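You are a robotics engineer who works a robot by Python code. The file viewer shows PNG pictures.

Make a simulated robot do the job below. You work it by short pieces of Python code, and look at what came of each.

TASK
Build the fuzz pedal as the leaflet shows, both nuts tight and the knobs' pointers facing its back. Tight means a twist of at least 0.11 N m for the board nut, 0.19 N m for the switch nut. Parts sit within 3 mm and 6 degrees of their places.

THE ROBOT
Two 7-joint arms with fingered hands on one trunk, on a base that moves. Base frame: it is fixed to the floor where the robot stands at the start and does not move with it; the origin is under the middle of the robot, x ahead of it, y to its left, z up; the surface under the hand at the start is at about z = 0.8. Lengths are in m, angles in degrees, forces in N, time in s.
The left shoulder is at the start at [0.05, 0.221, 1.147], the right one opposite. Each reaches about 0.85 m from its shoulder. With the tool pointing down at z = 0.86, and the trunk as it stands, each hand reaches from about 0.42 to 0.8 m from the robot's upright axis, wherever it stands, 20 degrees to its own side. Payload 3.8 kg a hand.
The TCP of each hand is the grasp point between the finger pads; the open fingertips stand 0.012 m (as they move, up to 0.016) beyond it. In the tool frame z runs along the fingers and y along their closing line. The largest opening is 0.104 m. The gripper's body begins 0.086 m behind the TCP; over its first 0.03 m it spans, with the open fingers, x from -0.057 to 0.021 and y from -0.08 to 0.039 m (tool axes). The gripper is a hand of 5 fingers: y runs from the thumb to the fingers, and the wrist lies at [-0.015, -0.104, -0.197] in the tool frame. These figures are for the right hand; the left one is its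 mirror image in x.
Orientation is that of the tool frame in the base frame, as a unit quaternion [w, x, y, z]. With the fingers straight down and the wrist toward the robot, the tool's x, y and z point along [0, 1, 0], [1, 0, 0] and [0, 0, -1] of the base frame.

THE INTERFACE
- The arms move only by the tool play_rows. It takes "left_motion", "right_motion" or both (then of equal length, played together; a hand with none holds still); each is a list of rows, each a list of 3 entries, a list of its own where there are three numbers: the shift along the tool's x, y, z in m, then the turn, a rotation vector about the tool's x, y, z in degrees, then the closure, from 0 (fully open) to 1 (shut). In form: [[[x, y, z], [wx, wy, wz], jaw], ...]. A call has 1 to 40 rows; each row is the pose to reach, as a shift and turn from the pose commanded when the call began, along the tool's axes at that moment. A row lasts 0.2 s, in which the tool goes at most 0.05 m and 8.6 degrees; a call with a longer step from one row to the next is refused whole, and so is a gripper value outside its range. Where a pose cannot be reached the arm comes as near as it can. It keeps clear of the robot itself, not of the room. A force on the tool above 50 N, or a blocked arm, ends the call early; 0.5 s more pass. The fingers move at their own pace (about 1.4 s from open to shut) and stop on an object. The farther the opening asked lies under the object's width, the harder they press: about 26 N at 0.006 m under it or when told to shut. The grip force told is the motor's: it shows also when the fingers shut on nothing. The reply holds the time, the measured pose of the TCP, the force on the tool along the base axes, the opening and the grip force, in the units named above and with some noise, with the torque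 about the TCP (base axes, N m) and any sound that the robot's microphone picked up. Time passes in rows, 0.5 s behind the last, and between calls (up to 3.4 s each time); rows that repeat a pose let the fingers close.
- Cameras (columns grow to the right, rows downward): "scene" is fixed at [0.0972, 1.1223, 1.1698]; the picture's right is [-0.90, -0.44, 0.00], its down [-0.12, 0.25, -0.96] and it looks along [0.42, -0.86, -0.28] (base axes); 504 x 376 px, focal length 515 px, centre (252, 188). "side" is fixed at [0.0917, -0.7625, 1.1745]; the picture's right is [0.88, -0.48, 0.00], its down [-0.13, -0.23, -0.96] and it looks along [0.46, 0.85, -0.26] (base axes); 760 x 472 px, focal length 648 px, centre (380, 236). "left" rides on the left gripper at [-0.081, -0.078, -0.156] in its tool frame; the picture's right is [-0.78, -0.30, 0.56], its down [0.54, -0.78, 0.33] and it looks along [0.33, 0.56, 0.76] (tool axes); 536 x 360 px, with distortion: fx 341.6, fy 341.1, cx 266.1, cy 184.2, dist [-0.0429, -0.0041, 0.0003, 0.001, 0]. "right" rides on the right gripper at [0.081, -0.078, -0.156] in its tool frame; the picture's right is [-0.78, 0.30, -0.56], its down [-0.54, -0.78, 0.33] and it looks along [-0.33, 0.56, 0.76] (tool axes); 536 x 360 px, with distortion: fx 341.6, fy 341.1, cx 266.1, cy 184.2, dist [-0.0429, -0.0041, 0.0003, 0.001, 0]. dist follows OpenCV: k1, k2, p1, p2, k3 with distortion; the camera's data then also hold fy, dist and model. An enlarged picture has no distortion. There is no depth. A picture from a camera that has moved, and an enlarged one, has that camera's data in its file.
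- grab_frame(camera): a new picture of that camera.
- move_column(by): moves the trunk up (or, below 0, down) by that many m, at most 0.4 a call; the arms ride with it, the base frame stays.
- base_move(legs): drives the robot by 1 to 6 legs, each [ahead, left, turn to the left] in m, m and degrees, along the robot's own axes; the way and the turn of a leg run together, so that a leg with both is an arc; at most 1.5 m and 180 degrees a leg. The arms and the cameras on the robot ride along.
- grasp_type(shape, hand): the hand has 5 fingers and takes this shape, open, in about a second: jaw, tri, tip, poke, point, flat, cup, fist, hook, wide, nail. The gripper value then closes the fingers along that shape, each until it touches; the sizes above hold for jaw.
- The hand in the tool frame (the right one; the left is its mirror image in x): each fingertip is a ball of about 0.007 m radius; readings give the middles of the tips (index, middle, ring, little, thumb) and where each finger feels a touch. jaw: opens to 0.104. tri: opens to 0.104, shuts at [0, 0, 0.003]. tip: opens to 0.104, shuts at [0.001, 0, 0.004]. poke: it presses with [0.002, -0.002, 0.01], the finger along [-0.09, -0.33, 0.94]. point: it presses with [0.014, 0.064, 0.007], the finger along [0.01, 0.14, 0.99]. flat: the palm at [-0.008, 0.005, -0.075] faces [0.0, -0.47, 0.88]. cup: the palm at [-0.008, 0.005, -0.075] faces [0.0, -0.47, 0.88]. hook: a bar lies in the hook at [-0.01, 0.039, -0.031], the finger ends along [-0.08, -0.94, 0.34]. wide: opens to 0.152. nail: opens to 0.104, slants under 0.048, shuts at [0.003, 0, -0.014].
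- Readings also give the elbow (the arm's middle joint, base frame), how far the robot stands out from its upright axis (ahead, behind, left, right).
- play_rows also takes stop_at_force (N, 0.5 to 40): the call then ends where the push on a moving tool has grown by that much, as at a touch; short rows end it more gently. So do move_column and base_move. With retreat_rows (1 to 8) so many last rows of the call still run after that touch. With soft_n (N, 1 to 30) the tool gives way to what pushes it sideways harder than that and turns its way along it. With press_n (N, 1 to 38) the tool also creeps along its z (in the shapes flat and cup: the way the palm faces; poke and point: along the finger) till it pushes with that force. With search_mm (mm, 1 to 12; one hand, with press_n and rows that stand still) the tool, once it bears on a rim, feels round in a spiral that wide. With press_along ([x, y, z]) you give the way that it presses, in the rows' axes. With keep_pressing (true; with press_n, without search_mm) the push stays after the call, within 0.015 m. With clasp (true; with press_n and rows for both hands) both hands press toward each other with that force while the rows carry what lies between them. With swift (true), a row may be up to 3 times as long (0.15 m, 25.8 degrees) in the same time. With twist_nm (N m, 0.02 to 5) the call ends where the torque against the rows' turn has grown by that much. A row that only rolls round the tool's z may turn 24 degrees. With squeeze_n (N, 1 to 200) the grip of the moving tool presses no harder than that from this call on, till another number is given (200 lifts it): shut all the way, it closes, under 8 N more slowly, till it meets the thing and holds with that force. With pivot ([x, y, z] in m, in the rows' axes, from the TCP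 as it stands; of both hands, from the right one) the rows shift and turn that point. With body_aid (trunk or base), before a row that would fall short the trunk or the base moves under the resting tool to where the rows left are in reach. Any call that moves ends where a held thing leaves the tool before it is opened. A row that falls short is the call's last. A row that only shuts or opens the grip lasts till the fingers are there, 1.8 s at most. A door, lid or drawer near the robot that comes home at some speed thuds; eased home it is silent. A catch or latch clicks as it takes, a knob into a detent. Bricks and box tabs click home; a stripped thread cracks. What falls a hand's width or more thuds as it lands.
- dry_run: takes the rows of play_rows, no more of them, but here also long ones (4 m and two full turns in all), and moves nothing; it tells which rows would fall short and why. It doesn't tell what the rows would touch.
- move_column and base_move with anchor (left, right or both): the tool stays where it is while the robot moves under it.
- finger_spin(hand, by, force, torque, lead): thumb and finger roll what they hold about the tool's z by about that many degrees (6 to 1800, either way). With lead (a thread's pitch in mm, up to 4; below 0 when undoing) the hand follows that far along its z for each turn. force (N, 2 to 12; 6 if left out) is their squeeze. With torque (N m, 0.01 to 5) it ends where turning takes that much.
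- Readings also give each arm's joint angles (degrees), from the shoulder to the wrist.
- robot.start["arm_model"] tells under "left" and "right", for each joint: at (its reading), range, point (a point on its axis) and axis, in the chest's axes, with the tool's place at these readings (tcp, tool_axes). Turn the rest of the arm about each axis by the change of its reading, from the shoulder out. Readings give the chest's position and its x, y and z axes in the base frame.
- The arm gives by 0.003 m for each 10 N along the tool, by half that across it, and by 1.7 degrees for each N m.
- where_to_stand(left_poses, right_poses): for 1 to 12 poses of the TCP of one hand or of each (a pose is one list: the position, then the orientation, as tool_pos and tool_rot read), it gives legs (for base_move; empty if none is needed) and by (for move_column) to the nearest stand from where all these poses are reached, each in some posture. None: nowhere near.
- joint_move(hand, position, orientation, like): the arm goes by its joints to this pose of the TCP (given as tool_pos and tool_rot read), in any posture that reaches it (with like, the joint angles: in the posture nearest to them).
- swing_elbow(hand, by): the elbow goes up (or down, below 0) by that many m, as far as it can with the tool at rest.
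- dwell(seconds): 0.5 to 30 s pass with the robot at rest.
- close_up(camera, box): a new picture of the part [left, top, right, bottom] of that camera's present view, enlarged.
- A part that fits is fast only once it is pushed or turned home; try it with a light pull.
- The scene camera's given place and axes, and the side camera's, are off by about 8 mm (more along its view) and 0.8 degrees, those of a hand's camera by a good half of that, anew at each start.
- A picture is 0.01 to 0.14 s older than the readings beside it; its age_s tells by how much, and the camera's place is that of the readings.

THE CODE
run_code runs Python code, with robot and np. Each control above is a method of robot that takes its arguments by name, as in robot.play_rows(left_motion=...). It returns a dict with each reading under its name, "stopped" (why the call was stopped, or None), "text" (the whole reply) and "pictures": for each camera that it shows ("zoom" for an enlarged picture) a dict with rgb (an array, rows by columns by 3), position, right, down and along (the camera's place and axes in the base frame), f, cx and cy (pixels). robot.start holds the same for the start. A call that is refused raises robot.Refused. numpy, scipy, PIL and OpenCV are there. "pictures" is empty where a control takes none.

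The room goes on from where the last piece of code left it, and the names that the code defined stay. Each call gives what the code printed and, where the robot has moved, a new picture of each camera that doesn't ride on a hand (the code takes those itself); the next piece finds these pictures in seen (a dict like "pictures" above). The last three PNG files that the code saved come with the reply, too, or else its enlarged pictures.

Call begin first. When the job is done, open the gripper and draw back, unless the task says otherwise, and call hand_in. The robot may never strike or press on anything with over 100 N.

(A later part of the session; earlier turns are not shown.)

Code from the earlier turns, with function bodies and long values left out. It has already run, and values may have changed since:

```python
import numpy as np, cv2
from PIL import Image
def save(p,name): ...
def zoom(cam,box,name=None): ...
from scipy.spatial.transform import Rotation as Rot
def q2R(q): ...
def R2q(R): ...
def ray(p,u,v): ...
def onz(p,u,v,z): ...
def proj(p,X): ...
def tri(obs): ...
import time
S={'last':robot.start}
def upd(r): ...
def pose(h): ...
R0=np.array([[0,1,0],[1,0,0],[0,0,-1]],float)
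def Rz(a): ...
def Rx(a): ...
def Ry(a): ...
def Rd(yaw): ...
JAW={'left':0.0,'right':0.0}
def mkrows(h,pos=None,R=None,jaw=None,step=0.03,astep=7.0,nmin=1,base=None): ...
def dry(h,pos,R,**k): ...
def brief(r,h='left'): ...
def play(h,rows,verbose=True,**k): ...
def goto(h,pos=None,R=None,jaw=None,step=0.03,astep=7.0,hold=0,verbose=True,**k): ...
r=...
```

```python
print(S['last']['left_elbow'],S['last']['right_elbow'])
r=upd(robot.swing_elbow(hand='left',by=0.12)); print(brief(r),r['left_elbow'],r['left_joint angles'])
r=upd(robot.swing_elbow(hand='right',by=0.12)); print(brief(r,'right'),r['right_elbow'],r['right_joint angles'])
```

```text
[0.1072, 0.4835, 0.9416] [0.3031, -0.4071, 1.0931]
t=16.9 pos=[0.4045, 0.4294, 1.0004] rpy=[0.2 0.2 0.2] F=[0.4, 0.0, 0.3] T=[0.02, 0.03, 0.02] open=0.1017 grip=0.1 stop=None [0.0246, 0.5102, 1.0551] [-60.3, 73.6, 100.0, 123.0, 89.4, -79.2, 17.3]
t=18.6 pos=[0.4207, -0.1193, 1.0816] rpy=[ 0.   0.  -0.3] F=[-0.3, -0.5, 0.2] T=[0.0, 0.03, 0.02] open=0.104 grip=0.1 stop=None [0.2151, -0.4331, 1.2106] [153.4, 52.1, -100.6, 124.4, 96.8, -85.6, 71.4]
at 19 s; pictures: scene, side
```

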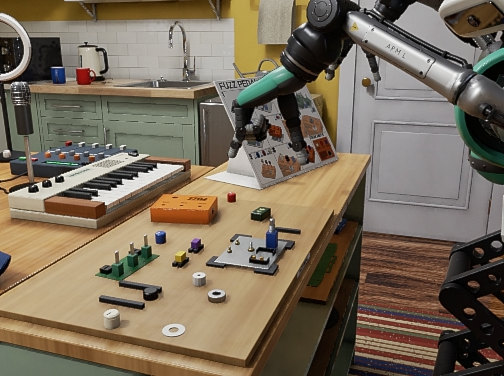

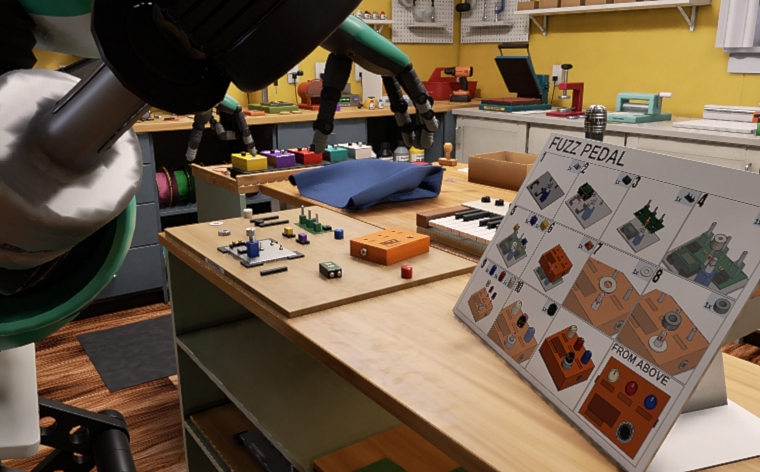

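```python
import os,pickle
SZ={'left':(536,360),'right':(536,360),'scene':(504,376),'side':(760,472)}
NOM={'left':(341.6,266.1,184.2),'right':(341.6,266.1,184.2),'scene':(515,252,188),'side':(648,380,236)}
def hi(cam,box=None,scale=3):
    W,H=SZ[cam]; f0,cx0,cy0=NOM[cam]
    if box is None: box=[0,0,W,H]
    box=[max(0,box[0]),max(0,box[1]),min(W,box[2]),min(H,box[3])]
    tw,th=W/scale,H/scale
    nx=max(1,int(np.ceil((box[2]-box[0]-tw)/(tw*0.9)+1-1e-6))); ny=max(1,int(np.ceil((box[3]-box[1]-th)/(th*0.9)+1-1e-6)))
    F=f0*scale; OW=int((box[2]-box[0])*scale); OH=int((box[3]-box[1])*scale)
    CX=(cx0-box[0])*scale; CY=(cy0-box[1])*scale
    out=np.zeros((OH,OW,3),np.float32); wt=np.zeros((OH,OW),np.float32)
    xs=np.linspace(box[0],box[2]-tw,nx) if nx>1 else [(box[0]+box[2]-tw)/2]
    ys=np.linspace(box[1],box[3]-th,ny) if ny>1 else [(box[1]+box[3]-th)/2]
    for x in xs:
        for y in ys:
            x=min(max(0,x),W-tw); y=min(max(0,y),H-th)
            p=robot.close_up(camera=cam,box=[int(round(x)),int(round(y)),min(W,int(round(x+tw))),min(H,int(round(y+th)))])['pictures']['zoom']
            s=F/p['f']; M=np.array([[s,0,CX-s*p['cx']],[0,s,CY-s*p['cy']]])
            h,w=p['rgb'].shape[:2]
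            m=np.minimum.outer(np.minimum(np.arange(h)+1,h-np.arange(h)),np.minimum(np.arange(w)+1,w-np.arange(w))).astype(np.float32)
            mw=cv2.warpAffine(m,M,(OW,OH)); out+=cv2.warpAffine(p['rgb'].astype(np.float32),M,(OW,OH),flags=cv2.INTER_CUBIC,borderMode=cv2.BORDER_REPLICATE)*mw[...,None]; wt+=mw
    rgb=np.clip(out/np.maximum(wt,1e-6)[...,None],0,255).astype(np.uint8)
    d=dict(rgb=rgb,position=np.array(p['position']),right=np.array(p['right']),down=np.array(p['down']),along=np.array(p['along']),f=F,cx=CX,cy=CY,cam=cam)
    if cam in('left','right'): d['tool']=pose(cam)
    return d
CAMT={'left':np.array([-0.081,-0.078,-0.156]),'right':np.array([0.081,-0.078,-0.156])}
CAMR={'left':np.array([[-0.78,-0.30,0.56],[0.54,-0.78,0.33],[0.33,0.56,0.76]]).T,'right':np.array([[-0.78,0.30,-0.56],[-0.54,-0.78,0.33],[-0.33,0.56,0.76]]).T}
def viewpos(h,target,R,dist,u,v):
    d=np.array([(u-266.1)/341.6,(v-184.2)/341.1,1]); d=d/np.linalg.norm(d)*dist
    return np.array(target)-R@(CAMT[h]+CAMR[h]@d)
PC=np.array([0.465,0.37,0.81])
for yaw in [0,45,90,-45,-90]:
    pos=viewpos('left',PC,Rd(yaw),0.29,375,190); print(yaw,pos,dry('left',pos,Rd(yaw))['text'][:100])
t0=time.time()
pos=viewpos('left',PC,Rd(0),0.29,375,190)
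r=goto('left',pos,Rd(0),hold=2); print(r['left_elbow'])
V=[hi('left',scale=3)]; save(V[0],'a.png'); print(time.time()-t0)
```

```text
0 [0.4184 0.426  0.9148] every row is in reach
left fingertips at the last pose, as now bent (base frame): [[0.475, 0.426, 0.
45 [0.3924 0.3766 0.9148] every row is in reach
left fingertips at the last pose, as now bent (base frame): [[0.432, 0.417, 0.
90 [0.409  0.3234 0.9148] every row is in reach
left fingertips at the last pose, as now bent (base frame): [[0.408, 0.381, 0.
-45 [0.4716 0.4426 0.9148] every row is in reach
left fingertips at the last pose, as now bent (base frame): [[0.511, 0.402, 0.
-90 [0.521  0.4166 0.9148] every row is in reach
left fingertips at the last pose, as now bent (base frame): [[0.52, 0.36, 0.91
t=20.4 pos=[0.4199, 0.4255, 0.9131] rpy=[ 0.1  0.1 -0.2] F=[0.2, -0.6, 0.9] T=[0.03, 0.0, -0.01] open=0.1017 grip=0.2 stop=None || left_mean force: [0.15, -0.12, -0.16] | right_mean force: [0.27, -0.09, 0.1] | left joints allow a turn about the tool's z of: [190.0, -170.0]
[0.0212, 0.5056, 1.0241]
20.85299777984619
at 20 s; pictures: scene, side, a.png
```

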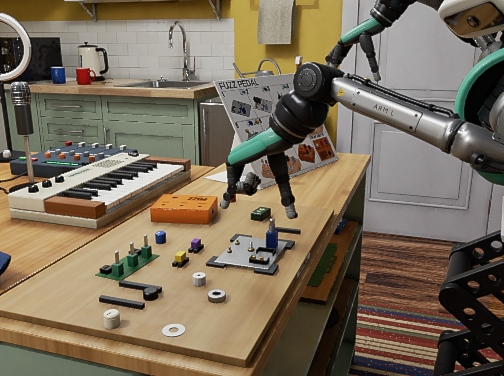

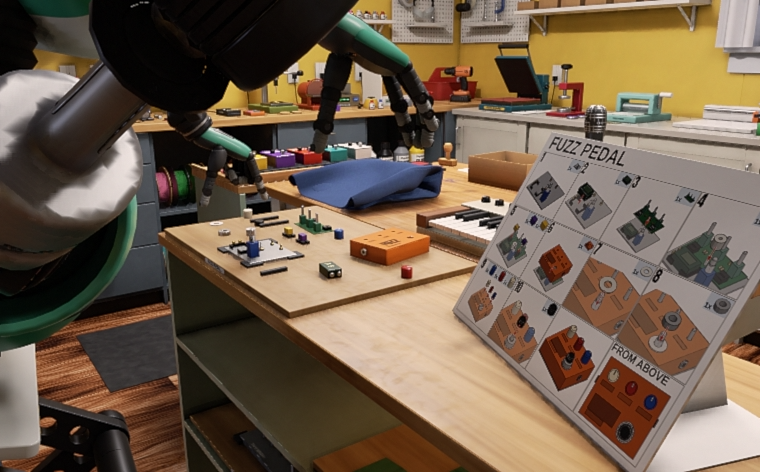

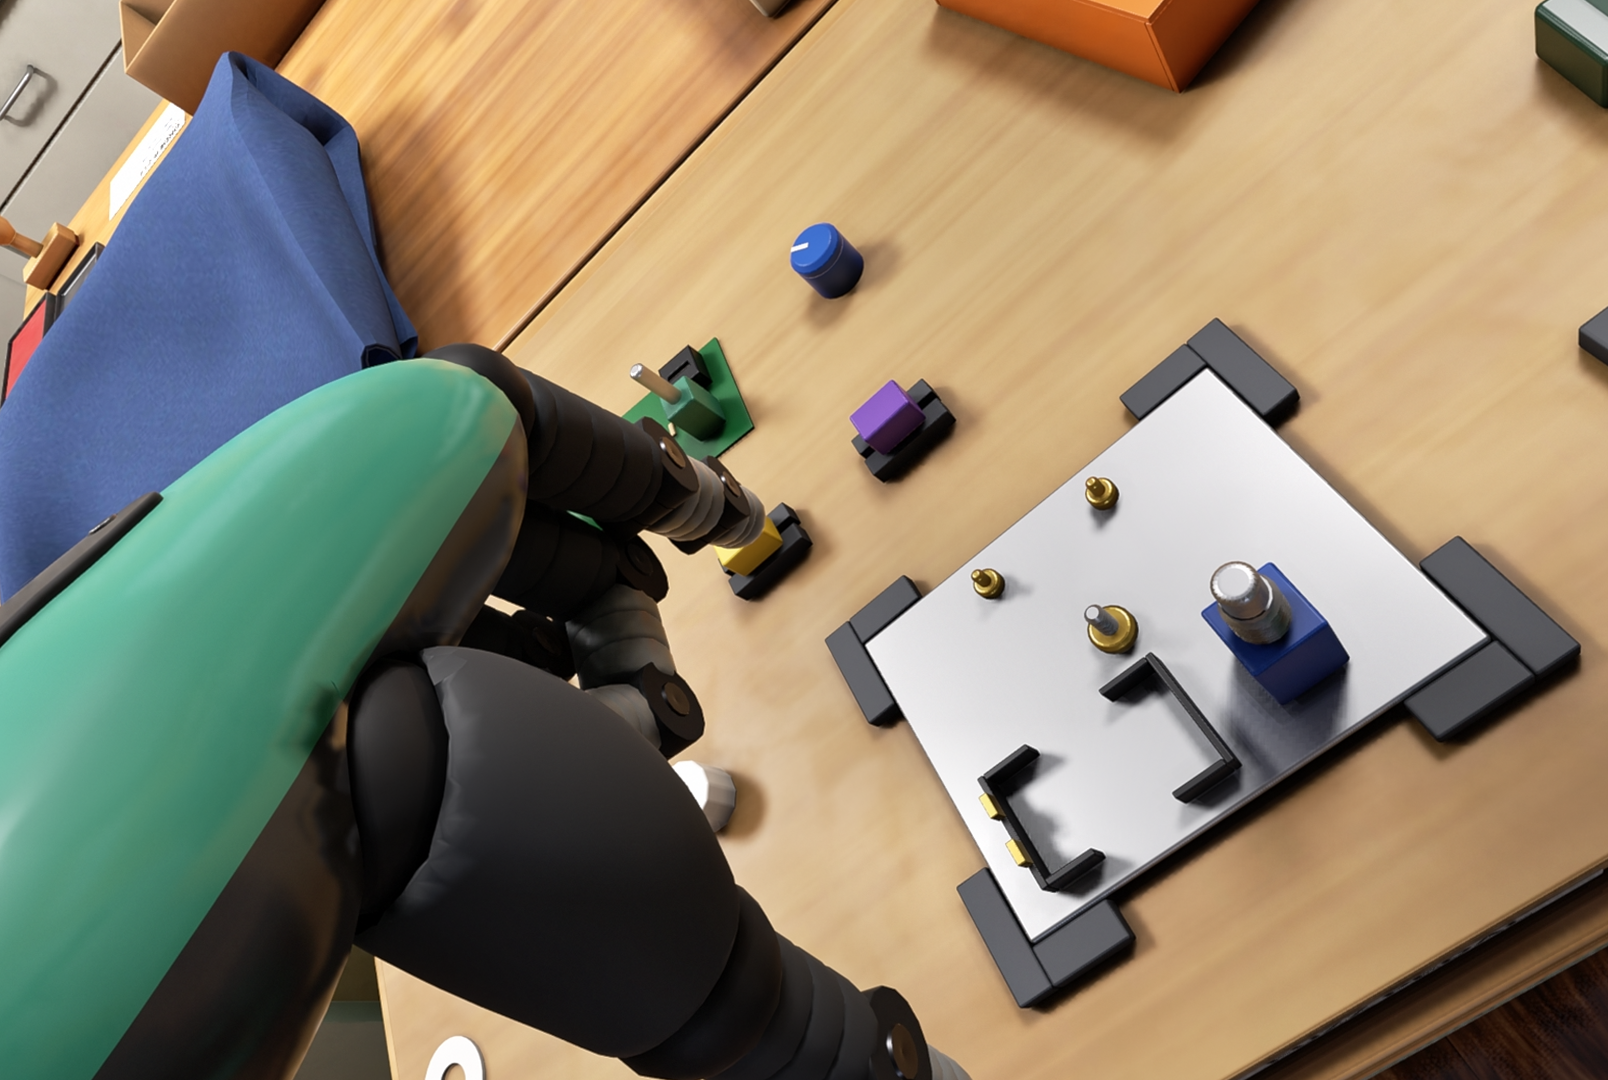

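```python
def shot(yaw,dist=0.30,u=375,v=190,target=PC,R=None,box=[230,40,536,360]):
    R=Rd(yaw) if R is None else R
    pos=viewpos('left',target,R,dist,u,v)
    r=goto('left',pos,R,hold=2,verbose=False); print(brief(r)[:90],r['left_elbow'],r['left_joint angles'])
    return hi('left',box,3)
V.append(shot(45)); V.append(shot(90)); V.append(shot(-0,0.36,360,180)); V.append(shot(-45)); V.append(shot(-90))
def sheet(imgs,name,cols=3,w=None):
    hs=max(i.shape[0] for i in imgs); ws=max(i.shape[1] for i in imgs)
    rows=(len(imgs)+cols-1)//cols; o=np.zeros((hs*rows,ws*cols,3),np.uint8)
    for k,i in enumerate(imgs): o[(k//cols)*hs:(k//cols)*hs+i.shape[0],(k%cols)*ws:(k%cols)*ws+i.shape[1]]=i
    if w: o=cv2.resize(o,(w,int(o.shape[0]*w/o.shape[1])),interpolation=cv2.INTER_AREA)
    Image.fromarray(o).save(name)
sheet([v['rgb'] for v in V[1:]],'a.png',3,1377)
```

```text
t=22.7 pos=[0.3885, 0.3739, 0.9235] rpy=[ 0.1  0.1 44.7] F=[-0.5, 0.3, 0.7] T=[-0.03, -0.0 [0.0712, 0.5138, 1.0477] [-42.4, 81.6, 68.0, 141.1, 59.4, -98.7, 82.3]
t=25.0 pos=[0.4099, 0.318, 0.9247] rpy=[-0.3  0.1 90.3] F=[0.6, -0.2, 0.4] T=[0.03, 0.02,  [0.2061, 0.4714, 1.1453] [-34.3, 116.9, 55.3, 126.4, 85.6, -113.5, 143.8]
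t=28.0 pos=[0.3724, 0.4141, 0.9693] rpy=[ 0.2 -0.1 -0.3] F=[-0.6, -0.1, -0.3] T=[-0.02, -0 [0.0319, 0.4931, 0.9565] [-17.0, 62.3, 64.5, 131.6, 78.9, -93.0, 15.6]
t=30.7 pos=[0.4673, 0.445, 0.9255] rpy=[ -0.3  -0.2 -44.7] F=[-0.4, 0.2, -1.0] T=[-0.03, - [0.1, 0.5111, 1.0491] [-12.1, 86.0, 37.6, 94.6, 112.6, -74.8, -43.0]
t=33.3 pos=[0.5236, 0.421, 0.922] rpy=[  0.1   0.2 -90.2] F=[-0.1, 0.2, 0.0] T=[0.01, -0.0 [0.2354, 0.4558, 1.1385] [-41.6, 121.8, 40.8, 60.6, 150.9, -88.9, -99.6]
at 33 s; pictures: scene, side, a.png
```

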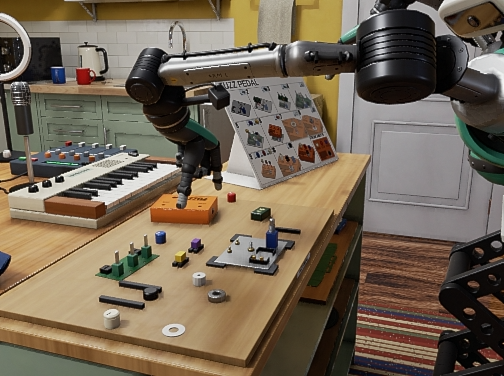

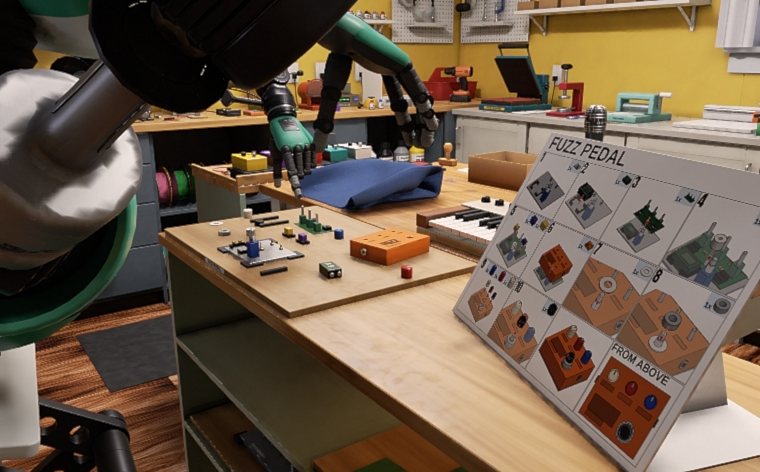

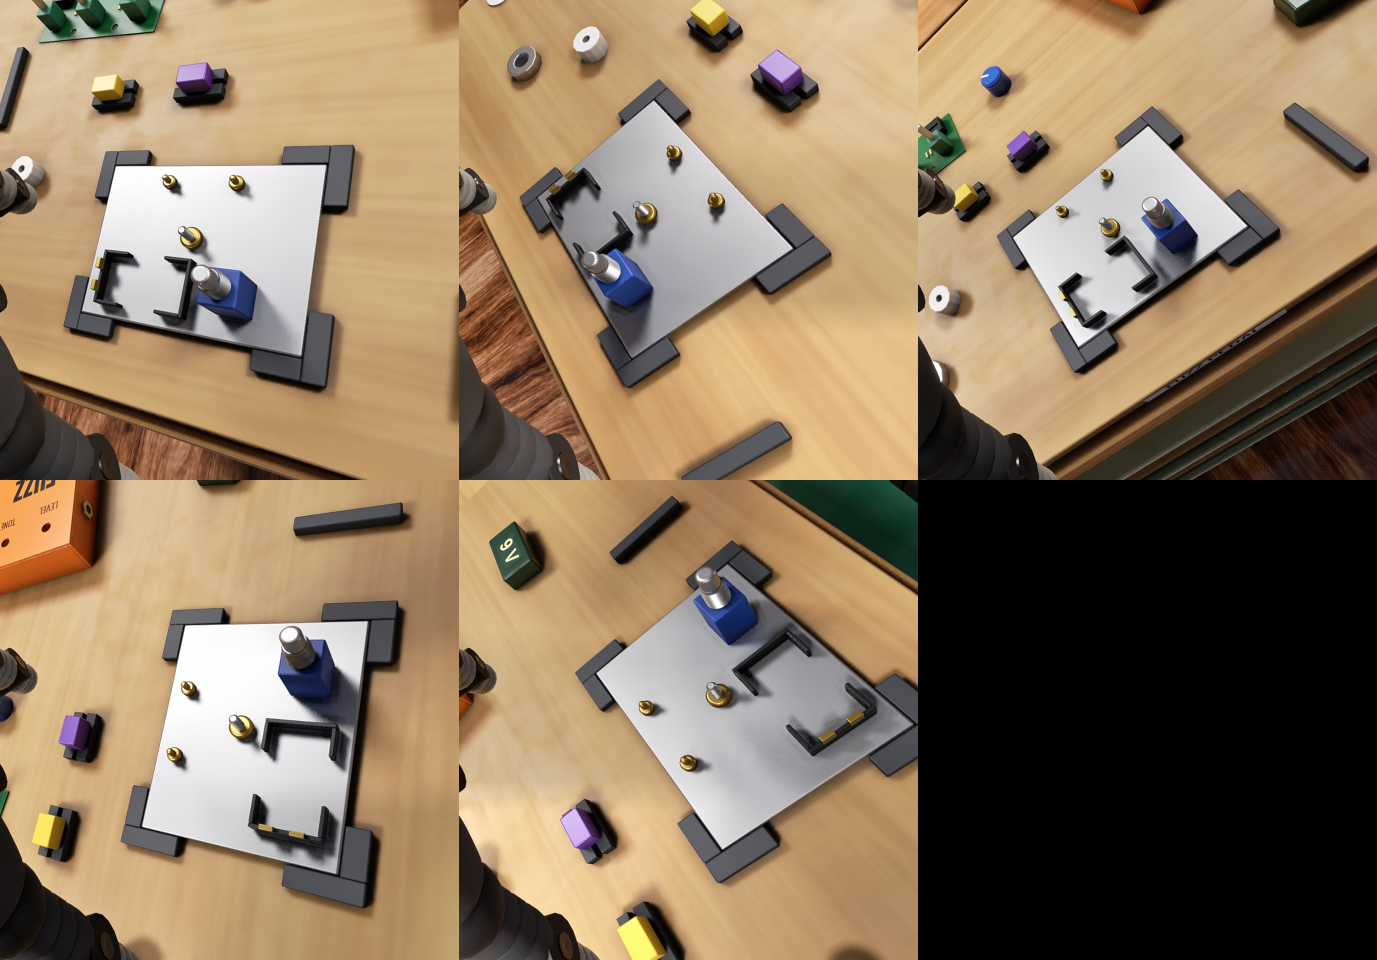

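```python
C0=[[(866,646),(1207,369),(1487,636),(1032,940)]]
for (ox,oy),pts in [((0,0),[(116,166),(325,164),(302,355),(82,311)]),((459,0),[(656,100),(796,248),(630,358),(537,201)]),((918,0),[(1013,236),(1148,126),(1246,228),(1080,346)]),((0,480),[(142,825),(185,625),(368,621),(337,873)]),((459,480),[(721,849),(596,676),(728,566),(912,723)])]:
    C0.append([((u-ox)*2,(v-oy)*2) for u,v in pts])
from scipy.ndimage import map_coordinates, gaussian_filter1d
def edgefit(img,a,b,ts,half=7,sign=-1,inside=None):
    g=img.astype(float).mean(2); a=np.array(a,float);b=np.array(b,float); d=(b-a)/np.linalg.norm(b-a); n=np.array([d[1],-d[0]])
    if inside is not None and (np.array(inside)-a)@n>0: n=-n
    s=np.arange(-half,half+.01,0.25); pts=[]
    for t in ts:
        c=a+(b-a)*t; P=c+s[:,None]*n; v=map_coordinates(g,[P[:,1],P[:,0]],order=1,mode='nearest'); dv=sign*gaussian_filter1d(v,3,order=1)
        k=np.argmax(dv)
        if 2<k<len(s)-3: pts.append(P[k])
    pts=np.array(pts,np.float32); vx,vy,x0,y0=cv2.fitLine(pts,cv2.DIST_HUBER,0.5,0.01,0.01).ravel()
    return np.array([x0,y0]),np.array([vx,vy])
def isect(l1,l2):
    t=np.linalg.solve(np.c_[l1[1],-l2[1]],l2[0]-l1[0]); return l1[0]+t[0]*l1[1]
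def crop(img,u,v,h=20,s=4,marks=[]):
    M=np.array([[s,0,(h-u)*s],[0,s,(h-v)*s]],float); o=cv2.warpAffine(img,M,(2*h*s,2*h*s),flags=cv2.INTER_CUBIC)
    for m in marks: cv2.drawMarker(o,(int(round((m[0]-u+h)*s)),int(round((m[1]-v+h)*s))),(255,0,0),cv2.MARKER_CROSS,9,1)
    return o
C1=[];cr=[]
for v,c in zip(V,C0):
    c=np.array(c,float); ts=np.r_[np.linspace(0.03,0.14,15),np.linspace(0.86,0.97,15)]
    L=[edgefit(v['rgb'],c[i],c[(i+1)%4],ts,inside=c.mean(0)) for i in range(4)]
    cc=[isect(L[i-1],L[i]) for i in range(4)]; C1.append(cc)
for i in range(4):
    for v,cc in zip(V,C1): cr.append(crop(v['rgb'],*cc[i],h=25,marks=[cc[i]]))
sheet(cr,'a.png',6)
```

```text
at 33 s; pictures: a.png
```

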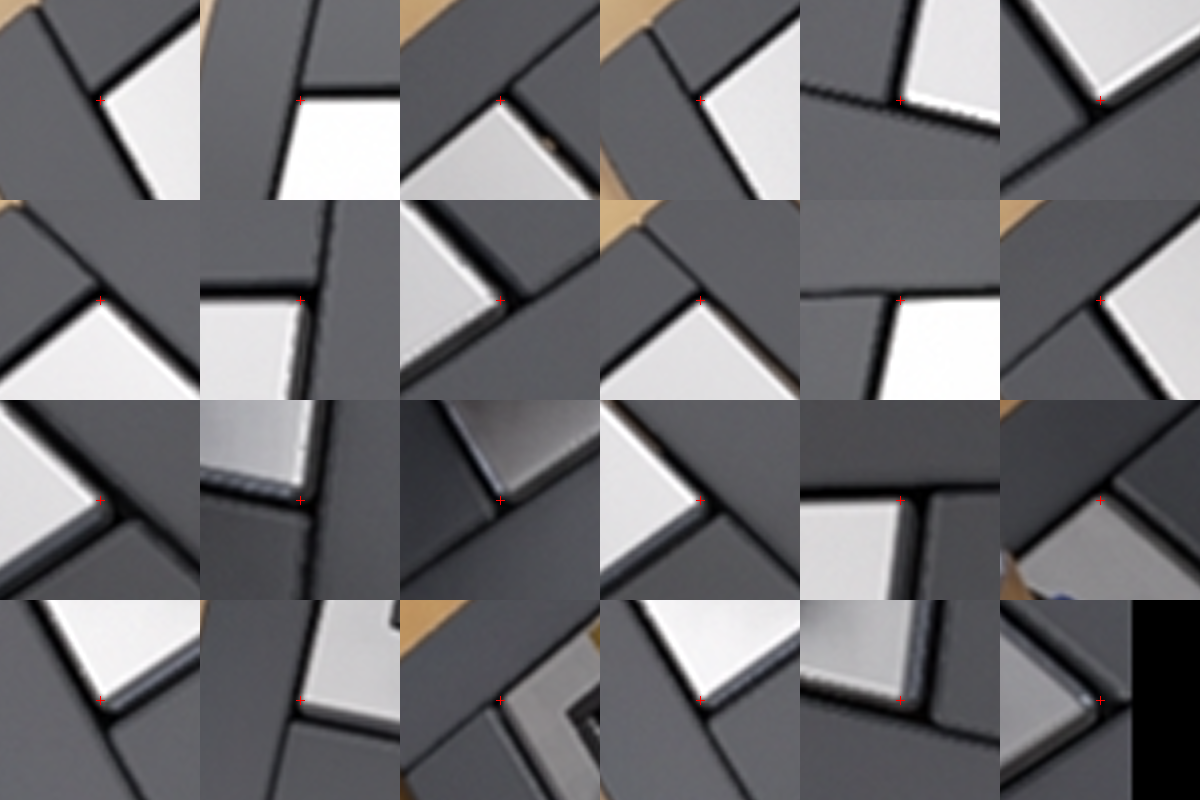

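```python
from scipy.optimize import least_squares
C1[1][2]=C1[1][2]+[0,-3.5]; C1[2][2]=C1[2][2]+[0.5,-1.7]; C1[5][3]=C1[5][3]+[-3,0]
def camR(p):
    M=np.c_[p['right'],p['down'],p['along']]; U,_,Vt=np.linalg.svd(M); return U@Vt
def corr(p,x):
    R=camR(p); q=dict(p); q['position']=np.array(p['position'])+R@x[3:6]; R2=R@Rot.from_rotvec(x[:3]).as_matrix()
    q['right'],q['down'],q['along']=R2.T
    if len(x)>6: q['f']=p['f']*(1+x[6])
    return q
def res(x):
    X=x[6:].reshape(-1,3); o=[]
    for v,cc in zip(V,C1):
        q=corr(v,x[:6])
        for i in range(4): o+=list(proj(q,X[i])-cc[i])
    o+=list(x[:3]/0.008)+list(x[3:6]/0.005)
    return np.array(o)
X0=np.array([onz(V[0],*c,0.81) for c in C1[0]])
s=least_squares(res,np.r_[np.zeros(6),X0.ravel()],x_scale=0.001)
print(np.degrees(s.x[:3]),s.x[3:6]); X=s.x[6:].reshape(-1,3); print(X); print(np.round(s.fun[:48].reshape(6,8),1))
print([np.linalg.norm(X[i]-X[(i+1)%4]) for i in range(4)])
for v in V: print(v['tool'][1].T@(v['position']-v['tool'][0]), (v['tool'][1].T@camR(v))[:,2])
```

```text
[-0.4579 -0.5414 -0.1751] [0.0072 0.0004 0.016 ]
[[0.4862 0.4458 0.8089]
 [0.5013 0.3291 0.8088]
 [0.4101 0.3174 0.809 ]
 [0.3951 0.434  0.8096]]
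[[-1.7 -1.5 -3.6 -0.6 -5.3 -0.5 -2.5 -2.1]
 [ 0.  -0.5 -0.   0.4  0.   0.9 -0.5  0.5]
 [-1.   1.3 -0.   2.4  1.6  2.7 -0.9  1. ]
 [-0.6 -0.1 -0.3  0.4 -0.   2.4 -0.6  1. ]
 [ 2.7 -4.7  0.9 -3.7  2.2 -4.5  3.3 -6. ]
 [ 1.7  3.4  1.5  2.5  0.9  1.2  1.9  4.3]]
[np.float64(0.11765829566927655), np.float64(0.09190131420779382), np.float64(0.11753591125951741), np.float64(0.09185952794530117)]
[-0.0814 -0.0781 -0.1559] [0.3337 0.5564 0.761 ]
[-0.0817 -0.0764 -0.1555] [0.3339 0.5561 0.7611]
[-0.0805 -0.077  -0.155 ] [0.333  0.5577 0.7603]
[-0.0802 -0.075  -0.1548] [0.3333 0.5551 0.7621]
[-0.0793 -0.0774 -0.1554] [0.3346 0.5547 0.7618]
[-0.0817 -0.0769 -0.1559] [0.3343 0.5565 0.7606]
at 33 s; pictures: none, as the robot has not moved
```

```python
XP=X.copy(); CAL={'left':s.x[:6].copy()}
def findcorners(v,x=None):
    q=corr(v,CAL['left'] if x is None else x); c=np.array([proj(q,P) for P in XP]); ts=np.r_[np.linspace(0.03,0.14,15),np.linspace(0.86,0.97,15)]
    for half in (12,5):
        L=[edgefit(v['rgb'],c[i],c[(i+1)%4],ts,half=half,inside=c.mean(0)) for i in range(4)]
        c=np.array([isect(L[i-1],L[i]) for i in range(4)])
    return c
r=goto('left',viewpos('left',PC,Rd(0),0.31,370,190),Rd(0),hold=2)
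log=[]
def rec(r):
    p=zoom('left',[250,90,518,320]); p['tool']=pose('left'); c=findcorners(p); q=corr(p,CAL['left'])
    d=np.mean([onz(q,*c[i],XP[i,2])-XP[i] for i in range(4)],0)
    print(r['left_tool_pos'],p['position'],p['along'],'off',np.round(1000*(p['tool'][1].T@(p['position']-p['tool'][0])),1),'err mm',np.round(d*1000,2),np.round((c.mean(0)-[p['cx'],p['cy']])/p['f']*310,2))
rec(r)
for d in [(0,0,0),(0,0,0),(0.001,0,0),(0.001,0,0),(0.001,0,0),(-0.003,0,0),(0,0.02,0),(0,-0.02,0),(0,0,-0.02),(0,0,0.02)]:
    r=play('left',[[list(d),[0,0,0],0.0]]*3,verbose=False); print(d,end=' '); rec(r)
```

```text
t=37.3 pos=[0.4048, 0.4204, 0.9326] rpy=[0.1 0.1 0.2] F=[0.6, -0.3, -0.3] T=[0.04, -0.04, -0.01] open=0.1017 grip=0.0 stop=None || left_mean force: [0.21, 0.04, -0.05] | right_mean force: [-0.02, -0.07, 0.06] | left joints allow a turn about the tool's z of: [190.0, -170.0]
[0.4048, 0.4204, 0.9326] [0.3286 0.34   1.089 ] [ 0.5543  0.3373 -0.761 ] off [ -79.9  -76.8 -156.4] err mm [0.6  0.55 0.  ] [99.6  23.08]
(0, 0, 0) [0.4049, 0.4204, 0.9326] [0.3287 0.3401 1.089 ] [ 0.5545  0.3372 -0.7609] off [ -79.8  -76.3 -156.6] err mm [0.53 0.73 0.  ] [99.63 23.37]
(0, 0, 0) [0.4048, 0.4205, 0.9326] [0.3286 0.3401 1.089 ] [ 0.5544  0.3371 -0.761 ] off [ -79.9  -76.3 -156.6] err mm [0.42 0.75 0.  ] [99.56 23.39]
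(0.001, 0, 0) [0.4066, 0.4219, 0.9333] [0.3283 0.3405 1.0879] [ 0.5531  0.3395 -0.7608] off [ -80.8  -78.9 -154.6] err mm [-1.78  1.15  0.  ] [100.82  23.73]
(0.001, 0, 0) [0.407, 0.4221, 0.933] [0.3292 0.3409 1.089 ] [ 0.5543  0.3386 -0.7604] off [ -80.6  -77.9 -156.2] err mm [0.01 0.52 0.  ] [101.71  23.39]
(0.001, 0, 0) [0.405, 0.4247, 0.9337] [0.3282 0.343  1.088 ] [ 0.5539  0.3374 -0.7611] off [ -81.2  -76.9 -154.5] err mm [-1.04  0.4   0.  ] [103.03  22.13]
(-0.003, 0, 0) [0.4058, 0.4209, 0.9326] [0.3299 0.3388 1.0885] [ 0.554   0.3365 -0.7615] off [ -81.4  -76.6 -155.9] err mm [ 0.23 -0.34  0.  ] [99.65 24.52]
(0, 0.02, 0) [0.4247, 0.4207, 0.9321] [0.3485 0.3381 1.0876] [ 0.5528  0.338  -0.7617] off [ -81.9  -76.4 -155.7] err mm [-0.48 -0.75  0.  ] [110.09  43.02]
(0, -0.02, 0) [0.4067, 0.4193, 0.932] [0.3306 0.3382 1.0875] [ 0.5522  0.3381 -0.7621] off [ -80.4  -76.3 -155.7] err mm [-0.01  0.21  0.  ] [98.78 24.91]
(0, 0, -0.02) [0.4065, 0.419, 0.9518] [0.3301 0.3383 1.1079] [ 0.5542  0.3375 -0.7609] off [ -80.   -76.6 -156.3] err mm [-0.57  0.58  0.  ] [105.57  31.73]
(0, 0, 0.02) [0.4063, 0.4218, 0.9313] [0.3308 0.3388 1.0872] [ 0.5542  0.3368 -0.7612] off [ -82.5  -75.6 -156.1] err mm [ 0.53 -0.64  0.  ] [99.96 24.65]
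at 45 s; pictures: scene, side, 168_zoom.png, 170_zoom.png, 172_zoom.png
```

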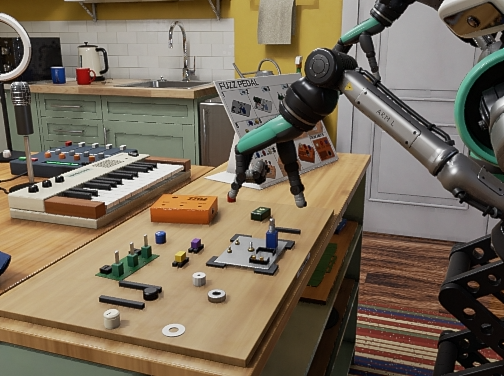

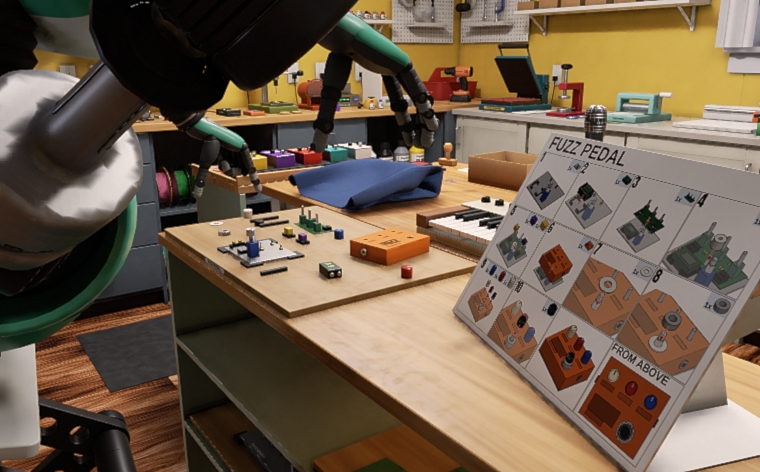

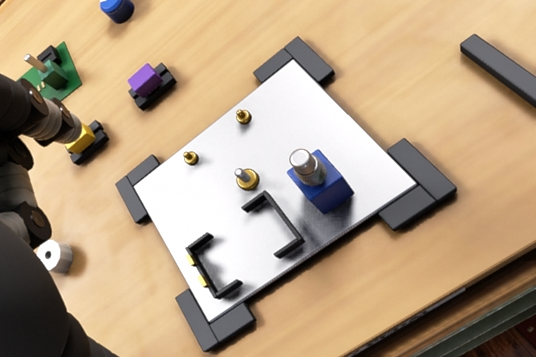

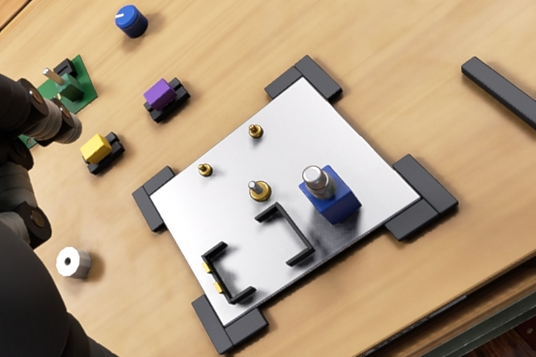

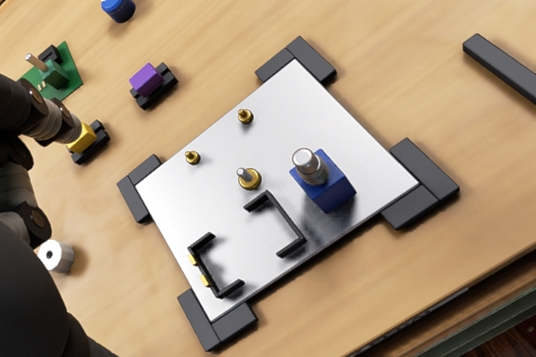

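```python
CMD={h:pose(h) for h in('left','right')}
def meas(h): 
    r=S['last']; return np.array(r[h+'_tool_pos'],float), q2R(r[h+'_tool_rot'])
def pose(h): return CMD[h][0].copy(),CMD[h][1].copy()
def fuse(h,g):
    p,R=CMD[h]; pm,Rm=meas(h); w=Rot.from_matrix(R.T@Rm).as_rotvec()
    if np.linalg.norm(pm-p)>0.005 or np.linalg.norm(w)>np.radians(1.5):
        if g<1: print('  (resync',h,np.round((pm-p)*1000,1),np.round(np.degrees(w),1),')')
        g=1
    CMD[h]=(p+g*(pm-p),R@Rot.from_rotvec(g*w).as_matrix())
def play(h,rows,verbose=True,gain=0.15,**k):
    p,R=CMD[h]
    r=upd(robot.play_rows(**{h+'_motion':rows},**k)); JAW[h]=rows[-1][2]
    CMD[h]=(p+R@np.array(rows[-1][0]),R@Rot.from_rotvec(rows[-1][1],degrees=True).as_matrix())
    if r['stopped'] or 'press_n' in k or 'soft_n' in k: fuse(h,1)
    elif gain: fuse(h,gain)
    if verbose: print(brief(r,h))
    return r
_b=brief
def brief(r,h='left'):
    s=_b(r,h); import re
    s=re.sub(r" \| (left|right) joints allow a turn[^|]*","",s); s=re.sub(r"\|\| (left|right) joints allow a turn[^|]*","",s)
    o='right' if h=='left' else 'left'
    s=re.sub(r" \| "+o+r"_mean force[^|]*","",s)
    return s
def platebox(h,m=12):
    p,R=pose(h); c=dict(position=p+R@CAMT[h],right=R@CAMR[h][:,0],down=R@CAMR[h][:,1],along=R@CAMR[h][:,2],f=341.6,cx=266.1,cy=184.2)
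    uv=np.array([proj(c,P) for P in XP]); lo=uv.min(0)-m; hi_=uv.max(0)+m
    return [max(0,lo[0]),max(0,lo[1]),min(536,hi_[0]),min(360,hi_[1])]
W=[]
rng=np.random.default_rng(1)
views=[(0,0,0),(0,18,0),(0,-18,0),(0,0,-15),(0,0,15),(25,15,10),(40,-15,-10),(60,0,0),(75,10,0),(50,0,15),(20,-15,15),(-20,-15,-10),(-35,15,0),(-55,0,0),(-70,0,-10),(-40,-10,10),(-15,10,-15),(0,0,0)]
for yaw,a,b in views:
    R=Rd(yaw)@Rx(a)@Ry(b); dist=0.33
    pos=viewpos('left',PC,R,dist,372,185)
    while pos[2]<0.935: dist+=0.01; pos=viewpos('left',PC,R,dist,372,185)
    t=dry('left',pos,R)['text']
    if not t.startswith('every'): print('skip',yaw,a,b,pos); continue
    r=goto('left',pos,R,hold=2,verbose=False)
    p=zoom('left',platebox('left')); p['tool']=pose('left'); p['meas']=meas('left'); p['c']=findcorners(p); W.append(p)
    print(yaw,a,b,pos,np.round((p['meas'][0]-pos)*1000,1),r['left_elbow'],r['stopped'])
def mark(img,pts,col=(255,0,0),sz=9):
    o=img.copy()
    for m in pts: cv2.drawMarker(o,(int(round(m[0])),int(round(m[1]))),col,cv2.MARKER_CROSS,sz,1)
    return o
sheet([mark(p['rgb'],p['c'],sz=15) for p in W],'a.png',5,1500)
```

```text
0 0 0 [0.3964 0.4228 0.9485] [ 0.5 -1.8 -0.3] [0.0404, 0.4955, 0.9583] None
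0 18 0 [0.4425 0.4228 0.9629] [ 1.4 -2.5  1.1] [0.1203, 0.5127, 1.0845] None
skip 0 -18 0 [0.336  0.4202 0.9419]
0 0 -15 [0.3919 0.4583 0.939 ] [0.1 0.6 0.2] [0.0328, 0.4815, 0.9352] None
0 0 15 [0.3964 0.3852 0.9575] [-0.9  1.   0.4] [0.0595, 0.5073, 1.0] None
25 15 10 [0.4273 0.3832 0.9684] [-0.9 -1.9  2. ] [0.1344, 0.5047, 1.108] None
skip 40 -15 -10 [0.3236 0.3534 0.9376]
60 0 0 [0.385  0.337  0.9485] [-0.8 -0.7 -1. ] [0.1285, 0.508, 1.1027] None
75 10 0 [0.4027 0.3416 0.9583] [-0.1 -1.4  1.1] [0.1477, 0.502, 1.1251] None
50 0 15 [0.4093 0.3272 0.9575] [-0.1  1.4  1.2] [0.1705, 0.4712, 1.1764] None
skip 20 -15 15 [0.3567 0.3434 0.9416]
-20 -15 -10 [0.3799 0.4842 0.9376] [-0.6 -1.   1.8] [0.0528, 0.4525, 0.8803] None
-35 15 0 [0.4704 0.4307 0.9616] [ 0.2  0.7 -1. ] [0.1276, 0.5006, 1.1325] None
-55 0 0 [0.4689 0.4565 0.9485] [ 0.6 -0.7 -0.4] [0.1122, 0.5123, 1.0844] None
-70 0 -10 [0.513  0.4605 0.9372] [0.5 1.7 1.9] [0.2363, 0.4563, 1.1419] None
-40 -10 10 [0.4118 0.4511 0.9415] [ 0.7  0.9 -1.7] [0.0508, 0.4751, 0.9207] None
-15 10 -15 [0.4424 0.466  0.9402] [-0.7 -1.6  0.4] [0.0997, 0.5136, 1.0329] None
0 0 0 [0.3964 0.4228 0.9485] [1.  0.3 1.4] [0.0494, 0.4905, 0.948] None
at 70 s; pictures: scene, side, a.png
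```

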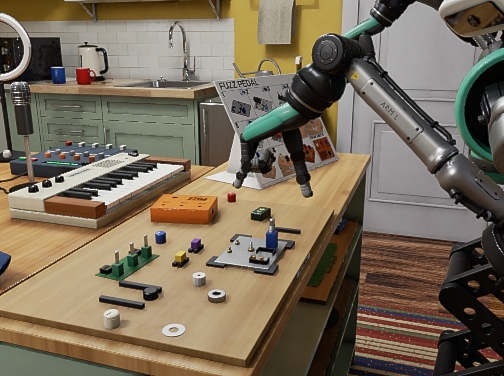

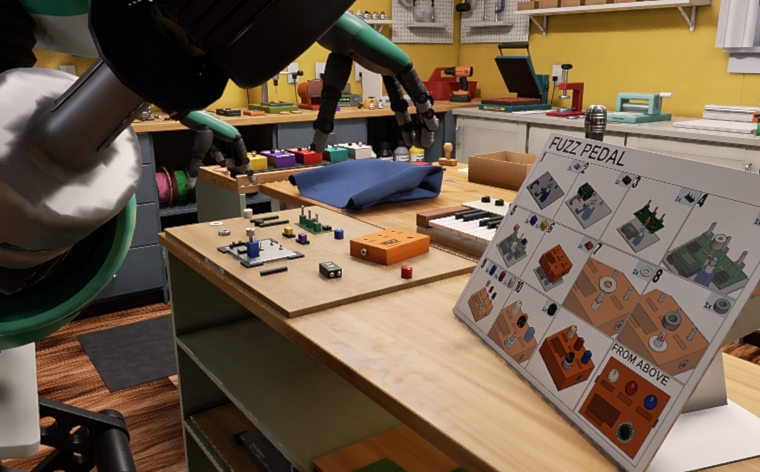

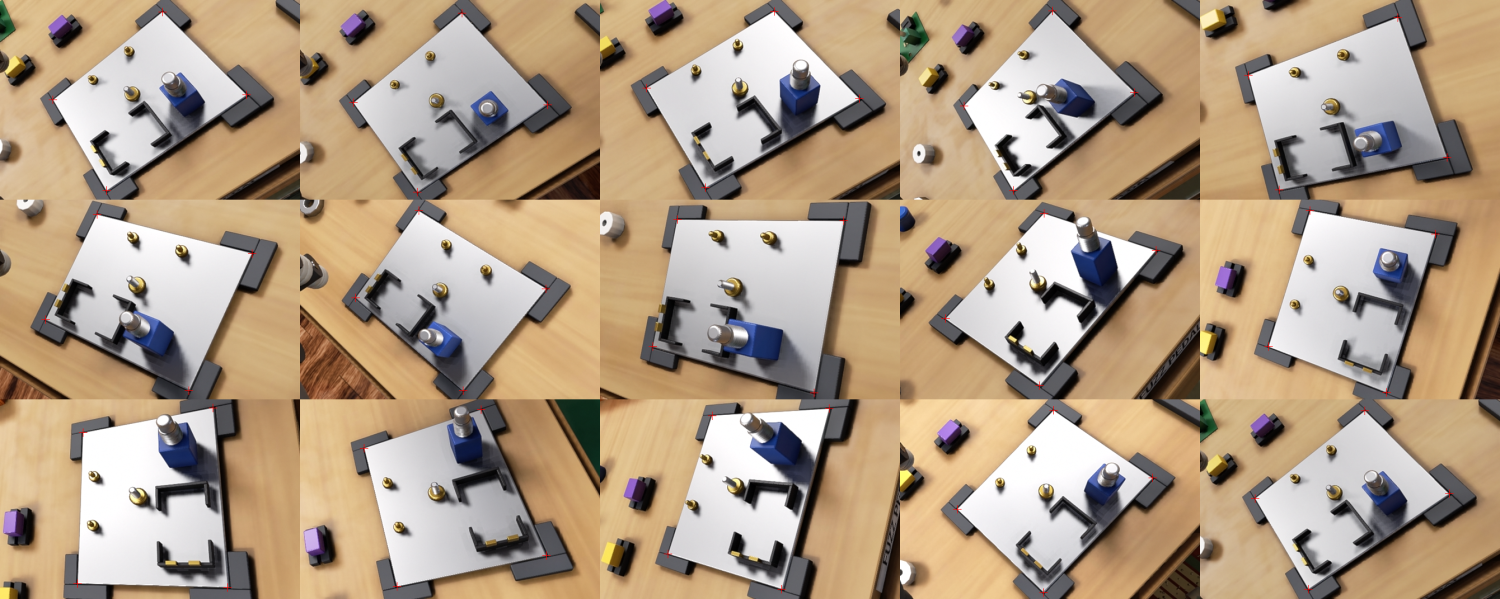

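```python
for v,c in zip(V,C1): v['c']=np.array(c); v['meas']=v['tool']
ALL=V+W
# nominal mount
offs=np.array([v['meas'][1].T@(v['position']-v['meas'][0]) for v in ALL]); print(offs.mean(0),offs.std(0))
Rn=Rot.from_matrix([v['meas'][1].T@camR(v) for v in ALL]); RN=Rn.mean().as_matrix(); print(RN.T,np.degrees((Rn*Rn.mean().inv()).as_rotvec().std(0)))
TN=offs.mean(0)
def platepts(x):
    c=np.array([x[0],x[1],x[2]]); R=Rz(x[3]); a,b=x[4]/2,x[5]/2
    return np.array([c+R@np.array(k) for k in [(a,b,0),(a,-b,0),(-a,-b,0),(-a,b,0)]])
def mkcam(p,Rt,pt,mount):
    q=dict(p); R=Rt@RN@Rot.from_rotvec(mount[:3]).as_matrix(); q['position']=pt+Rt@(TN+mount[3:6]); q['right'],q['down'],q['along']=R.T; return q
def res(x,full=False):
    mount=x[:6]; X=platepts(x[6:12]); o=[]; px=[];dd=[]
    for i,v in enumerate(ALL):
        d=x[12+6*i:18+6*i]; Rc=camR(v)@RN.T; pc=v['position']-Rc@TN
        Rt=Rot.from_rotvec(d[:3]).as_matrix()@Rc; pt=pc+d[3:]
        q=mkcam(v,Rt,pt,mount)
        e=np.array([proj(q,X[k])-v['c'][k] for k in range(4)]).ravel(); px.append(e)
        o+=list(e/0.7)+list(d[:3]/np.radians(0.08))+list((pt+Rt@TN-v['position'])/0.0006)+list((pt-v['meas'][0])/0.0008)+list(Rot.from_matrix(Rt@v['meas'][1].T).as_rotvec()/np.radians(0.12))
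        dd.append(np.r_[pt-v['tool'][0],np.degrees(Rot.from_matrix(Rt@v['tool'][1].T).as_rotvec())/1000])
    o+=list(mount[:3]/0.008)+list(mount[3:6]/0.004)
    return (np.array(px),np.array(dd)) if full else np.array(o)
x0=np.r_[np.zeros(6),[0.448,0.381,0.809,7.3,0.092,0.1176],np.zeros(6*len(ALL))]
s=least_squares(res,x0,x_scale=np.r_[np.ones(9)*.001,0.1,np.ones(2+6*len(ALL))*.001],loss='soft_l1',f_scale=2)
cov=np.linalg.inv(s.jac.T@s.jac); sd_=np.sqrt(np.diag(cov))
print('mount',np.degrees(s.x[:3]),s.x[3:6],np.degrees(sd_[:3]),sd_[3:6]); print('plate',s.x[6:12],sd_[6:12]); px,dd=res(s.x,True); print(px.std(),np.abs(px).max(1)); print(np.round(dd[6:]*1000,2))
```

```text
[-0.0809 -0.0773 -0.1554] [0.0008 0.0009 0.0005]
[[-0.776  -0.2965  0.5567]
 [ 0.5351 -0.7768  0.3321]
 [ 0.334   0.5556  0.7614]] [0.0585 0.0799 0.0852]
mount [ 0.2405 -0.5337  0.0772] [0.0008 0.0013 0.0016] [0.1708 0.1136 0.2277] [0.0008 0.001  0.0021]
plate [0.4476 0.3818 0.8189 6.7757 0.094  0.1205] [0.0002 0.0002 0.0007 0.287  0.0007 0.0008]
0.36621110888796937 [0.4122 0.5664 0.5773 0.6595 0.6094 1.0775 0.363  0.5497 0.4175 0.4374 1.0671 1.1719 0.696  1.1314 0.2925 1.3636 0.3117 0.9314 0.3835 0.8734 0.4873]
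[[ 0.53 -0.94 -0.28 -0.09  0.19 -0.05]
 [-0.45 -1.6   0.51  0.08  0.29  0.13]
 [-0.23 -0.62  0.72 -0.03  0.26  0.16]
 [-0.33  0.76  0.23  0.07  0.12  0.05]
 [-0.62 -1.57  0.94 -0.26  0.18 -0.06]
 [ 0.49 -0.34 -0.39 -0.07 -0.21 -0.14]
 [ 0.25 -1.08  0.92 -0.09  0.21  0.03]
 [ 0.23  0.43  0.83  0.15 -0.14 -0.29]
 [-0.47 -0.8   1.08 -0.28  0.1   0.04]
 [-0.68  0.71 -0.53 -0.01  0.1  -0.13]
 [ 0.14  0.93 -0.83  0.15 -0.34  0.17]
 [ 0.27  0.84  1.02 -0.15 -0.23 -0.13]
 [ 0.65  0.42 -0.92  0.02 -0.07  0.06]
 [ 0.29 -0.24  0.35  0.07 -0.09  0.1 ]
 [ 0.22  0.55  1.21  0.05  0.03  0.04]]
at 70 s; pictures: none, as the robot has not moved
```

```python
MOUNT={'left':s.x[:6].copy()}; PL=s.x[6:12].copy(); XP=platepts(PL); PYAW=PL[3]
for i,v in enumerate(ALL):
    d=s.x[12+6*i:18+6*i]; Rc=camR(v)@RN.T; pc=v['position']-Rc@TN
    v['q']=mkcam(v,Rot.from_rotvec(d[:3]).as_matrix()@Rc,pc+d[3:],MOUNT['left'])
def P2B(a,b,z=0): return PL[:3]+Rz(PYAW)@np.array([a,b,z])
def B2P(X): return Rz(PYAW).T@(np.array(X)-PL[:3])
obs={'pinR':[(0,1093,482),(1,233*2,178*2),(4,184*2,(684-480)*2),(5,(643-459)*2,(704-480)*2)],
'pinL':[(0,978,575),(1,165*2,177*2),(4,170*2,(751-480)*2),(5,(686-459)*2,(759-480)*2)],
'stud':[(0,1093,612),(1,181*2,231*2),(4,232*2,(719-480)*2),(5,(710-459)*2,(686-480)*2)],
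'sw':[(0,1234,581),(1,201*2,273*2),(4,291*2,(636-480)*2),(5,(708-459)*2,(576-480)*2)]}
FE={};cr=[]
for n,o in obs.items():
    X,e=tri([(V[i]['q'],u,v) for i,u,v in o]); FE[n]=X; print(n,X,B2P(X),e)
    for v in V: uv=proj(v['q'],X); cr.append(crop(v['rgb'],*uv,h=33,s=3,marks=[uv]))
sheet(cr,'a.png',6)
```

```text
pinR [0.4848 0.3668 0.8288] [ 0.0351 -0.0193  0.0099] [0.0004, 0.0001, 0.0001, 0.0005]
pinL [0.4799 0.4049 0.8293] [0.0348 0.0192 0.0104] [0.0002, 0.0004, 0.0001, 0.0007]
stud [0.4504 0.3822 0.8359] [0.0028 0.     0.017 ] [0.0002, 0.0008, 0.0004, 0.0005]
sw [0.4247 0.3508 0.8699] [-0.0264 -0.0281  0.051 ] [0.0006, 0.0006, 0.0004, 0.0009]
at 70 s; pictures: a.png
```

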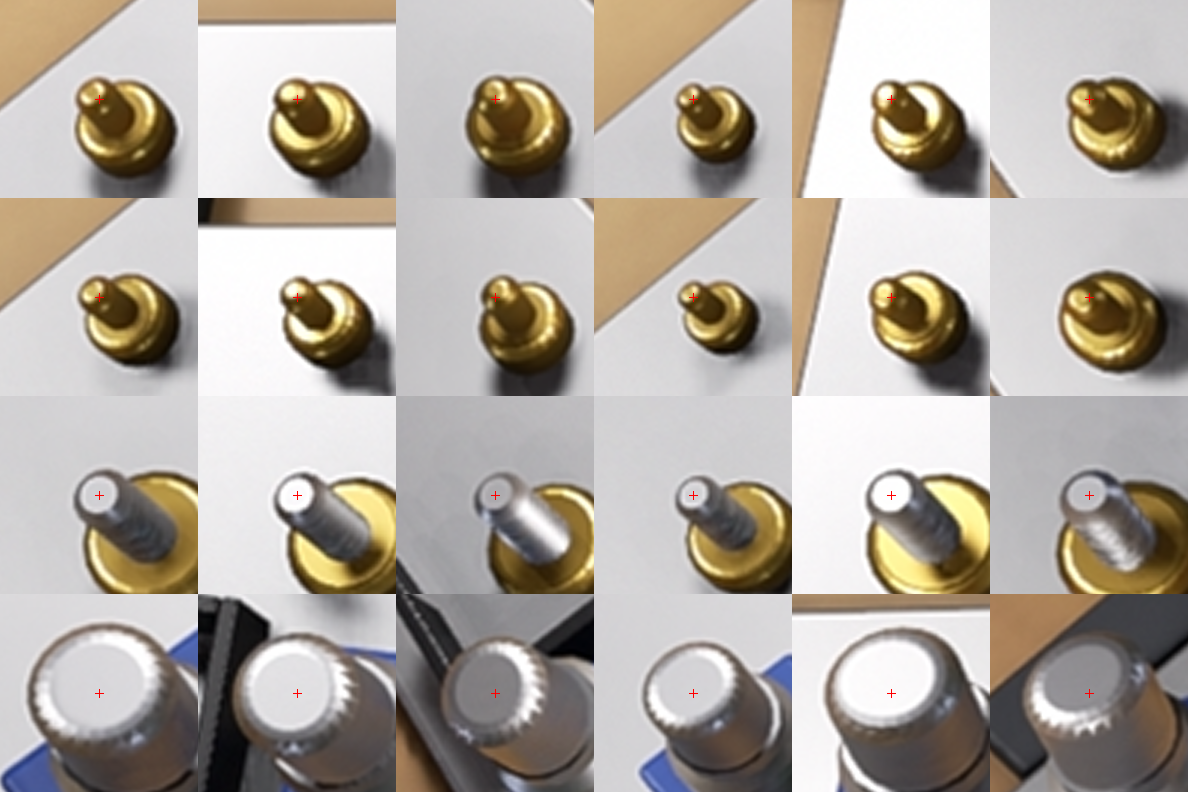

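```python
def fix(p,h='left'):
    # fused tool pose for a hand picture, and calibrated camera
    Rc=camR(p)@RN.T; pc=p['position']-Rc@TN; pm,Rm=meas(h); pk,Rk=pose(h)
    pt=0.4*pc+0.25*pm+0.35*pk
    Rt=Rot.from_matrix([Rc,Rm,Rk]).mean(weights=[0.6,0.25,0.15]).as_matrix()
    q=mkcam(p,Rt,pt,MOUNT[h]); q['tool']=(pt,Rt); return q
def look(target,yaw,dist=0.33,u=372,v=185,box=[230,20,536,360],scale=3,R=None):
    R=Rd(yaw) if R is None else R
    pos=viewpos('left',target,R,dist,u,v); assert pos[2]>0.9,pos
    t=dry('left',pos,R)['text']; assert t.startswith('every'),t
    r=goto('left',pos,R,hold=2,verbose=False); print(brief(r)[:70],r['left_elbow'],r['stopped'])
    return fix(hi('left',box,scale))
def ortho(q,c,z,hw,hh=None,res=0.0002,yaw=0):
    # picture up = +a (yaw), picture left = +b
    hh=hw if hh is None else hh
    nx,ny=int(2*hw/res),int(2*hh/res); R=Rz(yaw)
    def w(i,j): return np.array([c[0],c[1],z])+R@np.array([hh-j*res,hw-i*res,0])
    src=np.float32([proj(q,w(*k)) for k in [(0,0),(nx,0),(nx,ny),(0,ny)]]); dst=np.float32([(0,0),(nx,0),(nx,ny),(0,ny)])
    return cv2.warpPerspective(q['rgb'],cv2.getPerspectiveTransform(src,dst),(nx,ny),flags=cv2.INTER_CUBIC)
A1=look((0.61,0.19,0.82),0,0.37); A2=look((0.61,0.19,0.82),60,0.37)
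sheet([A1['rgb'],A2['rgb']],'a.png',2)
```

```text
t=72.1 pos=[0.5212, 0.2388, 0.9944] rpy=[ 0.   0.  -0.2] F=[0.0, 0.8,  [0.1814, 0.4651, 1.1908] None
t=74.8 pos=[0.5221, 0.1429, 0.9959] rpy=[-0.1  0.1 59.6] F=[-0.2, -0.4 [0.3278, 0.3514, 1.1591] None
at 75 s; pictures: scene, side, a.png
```

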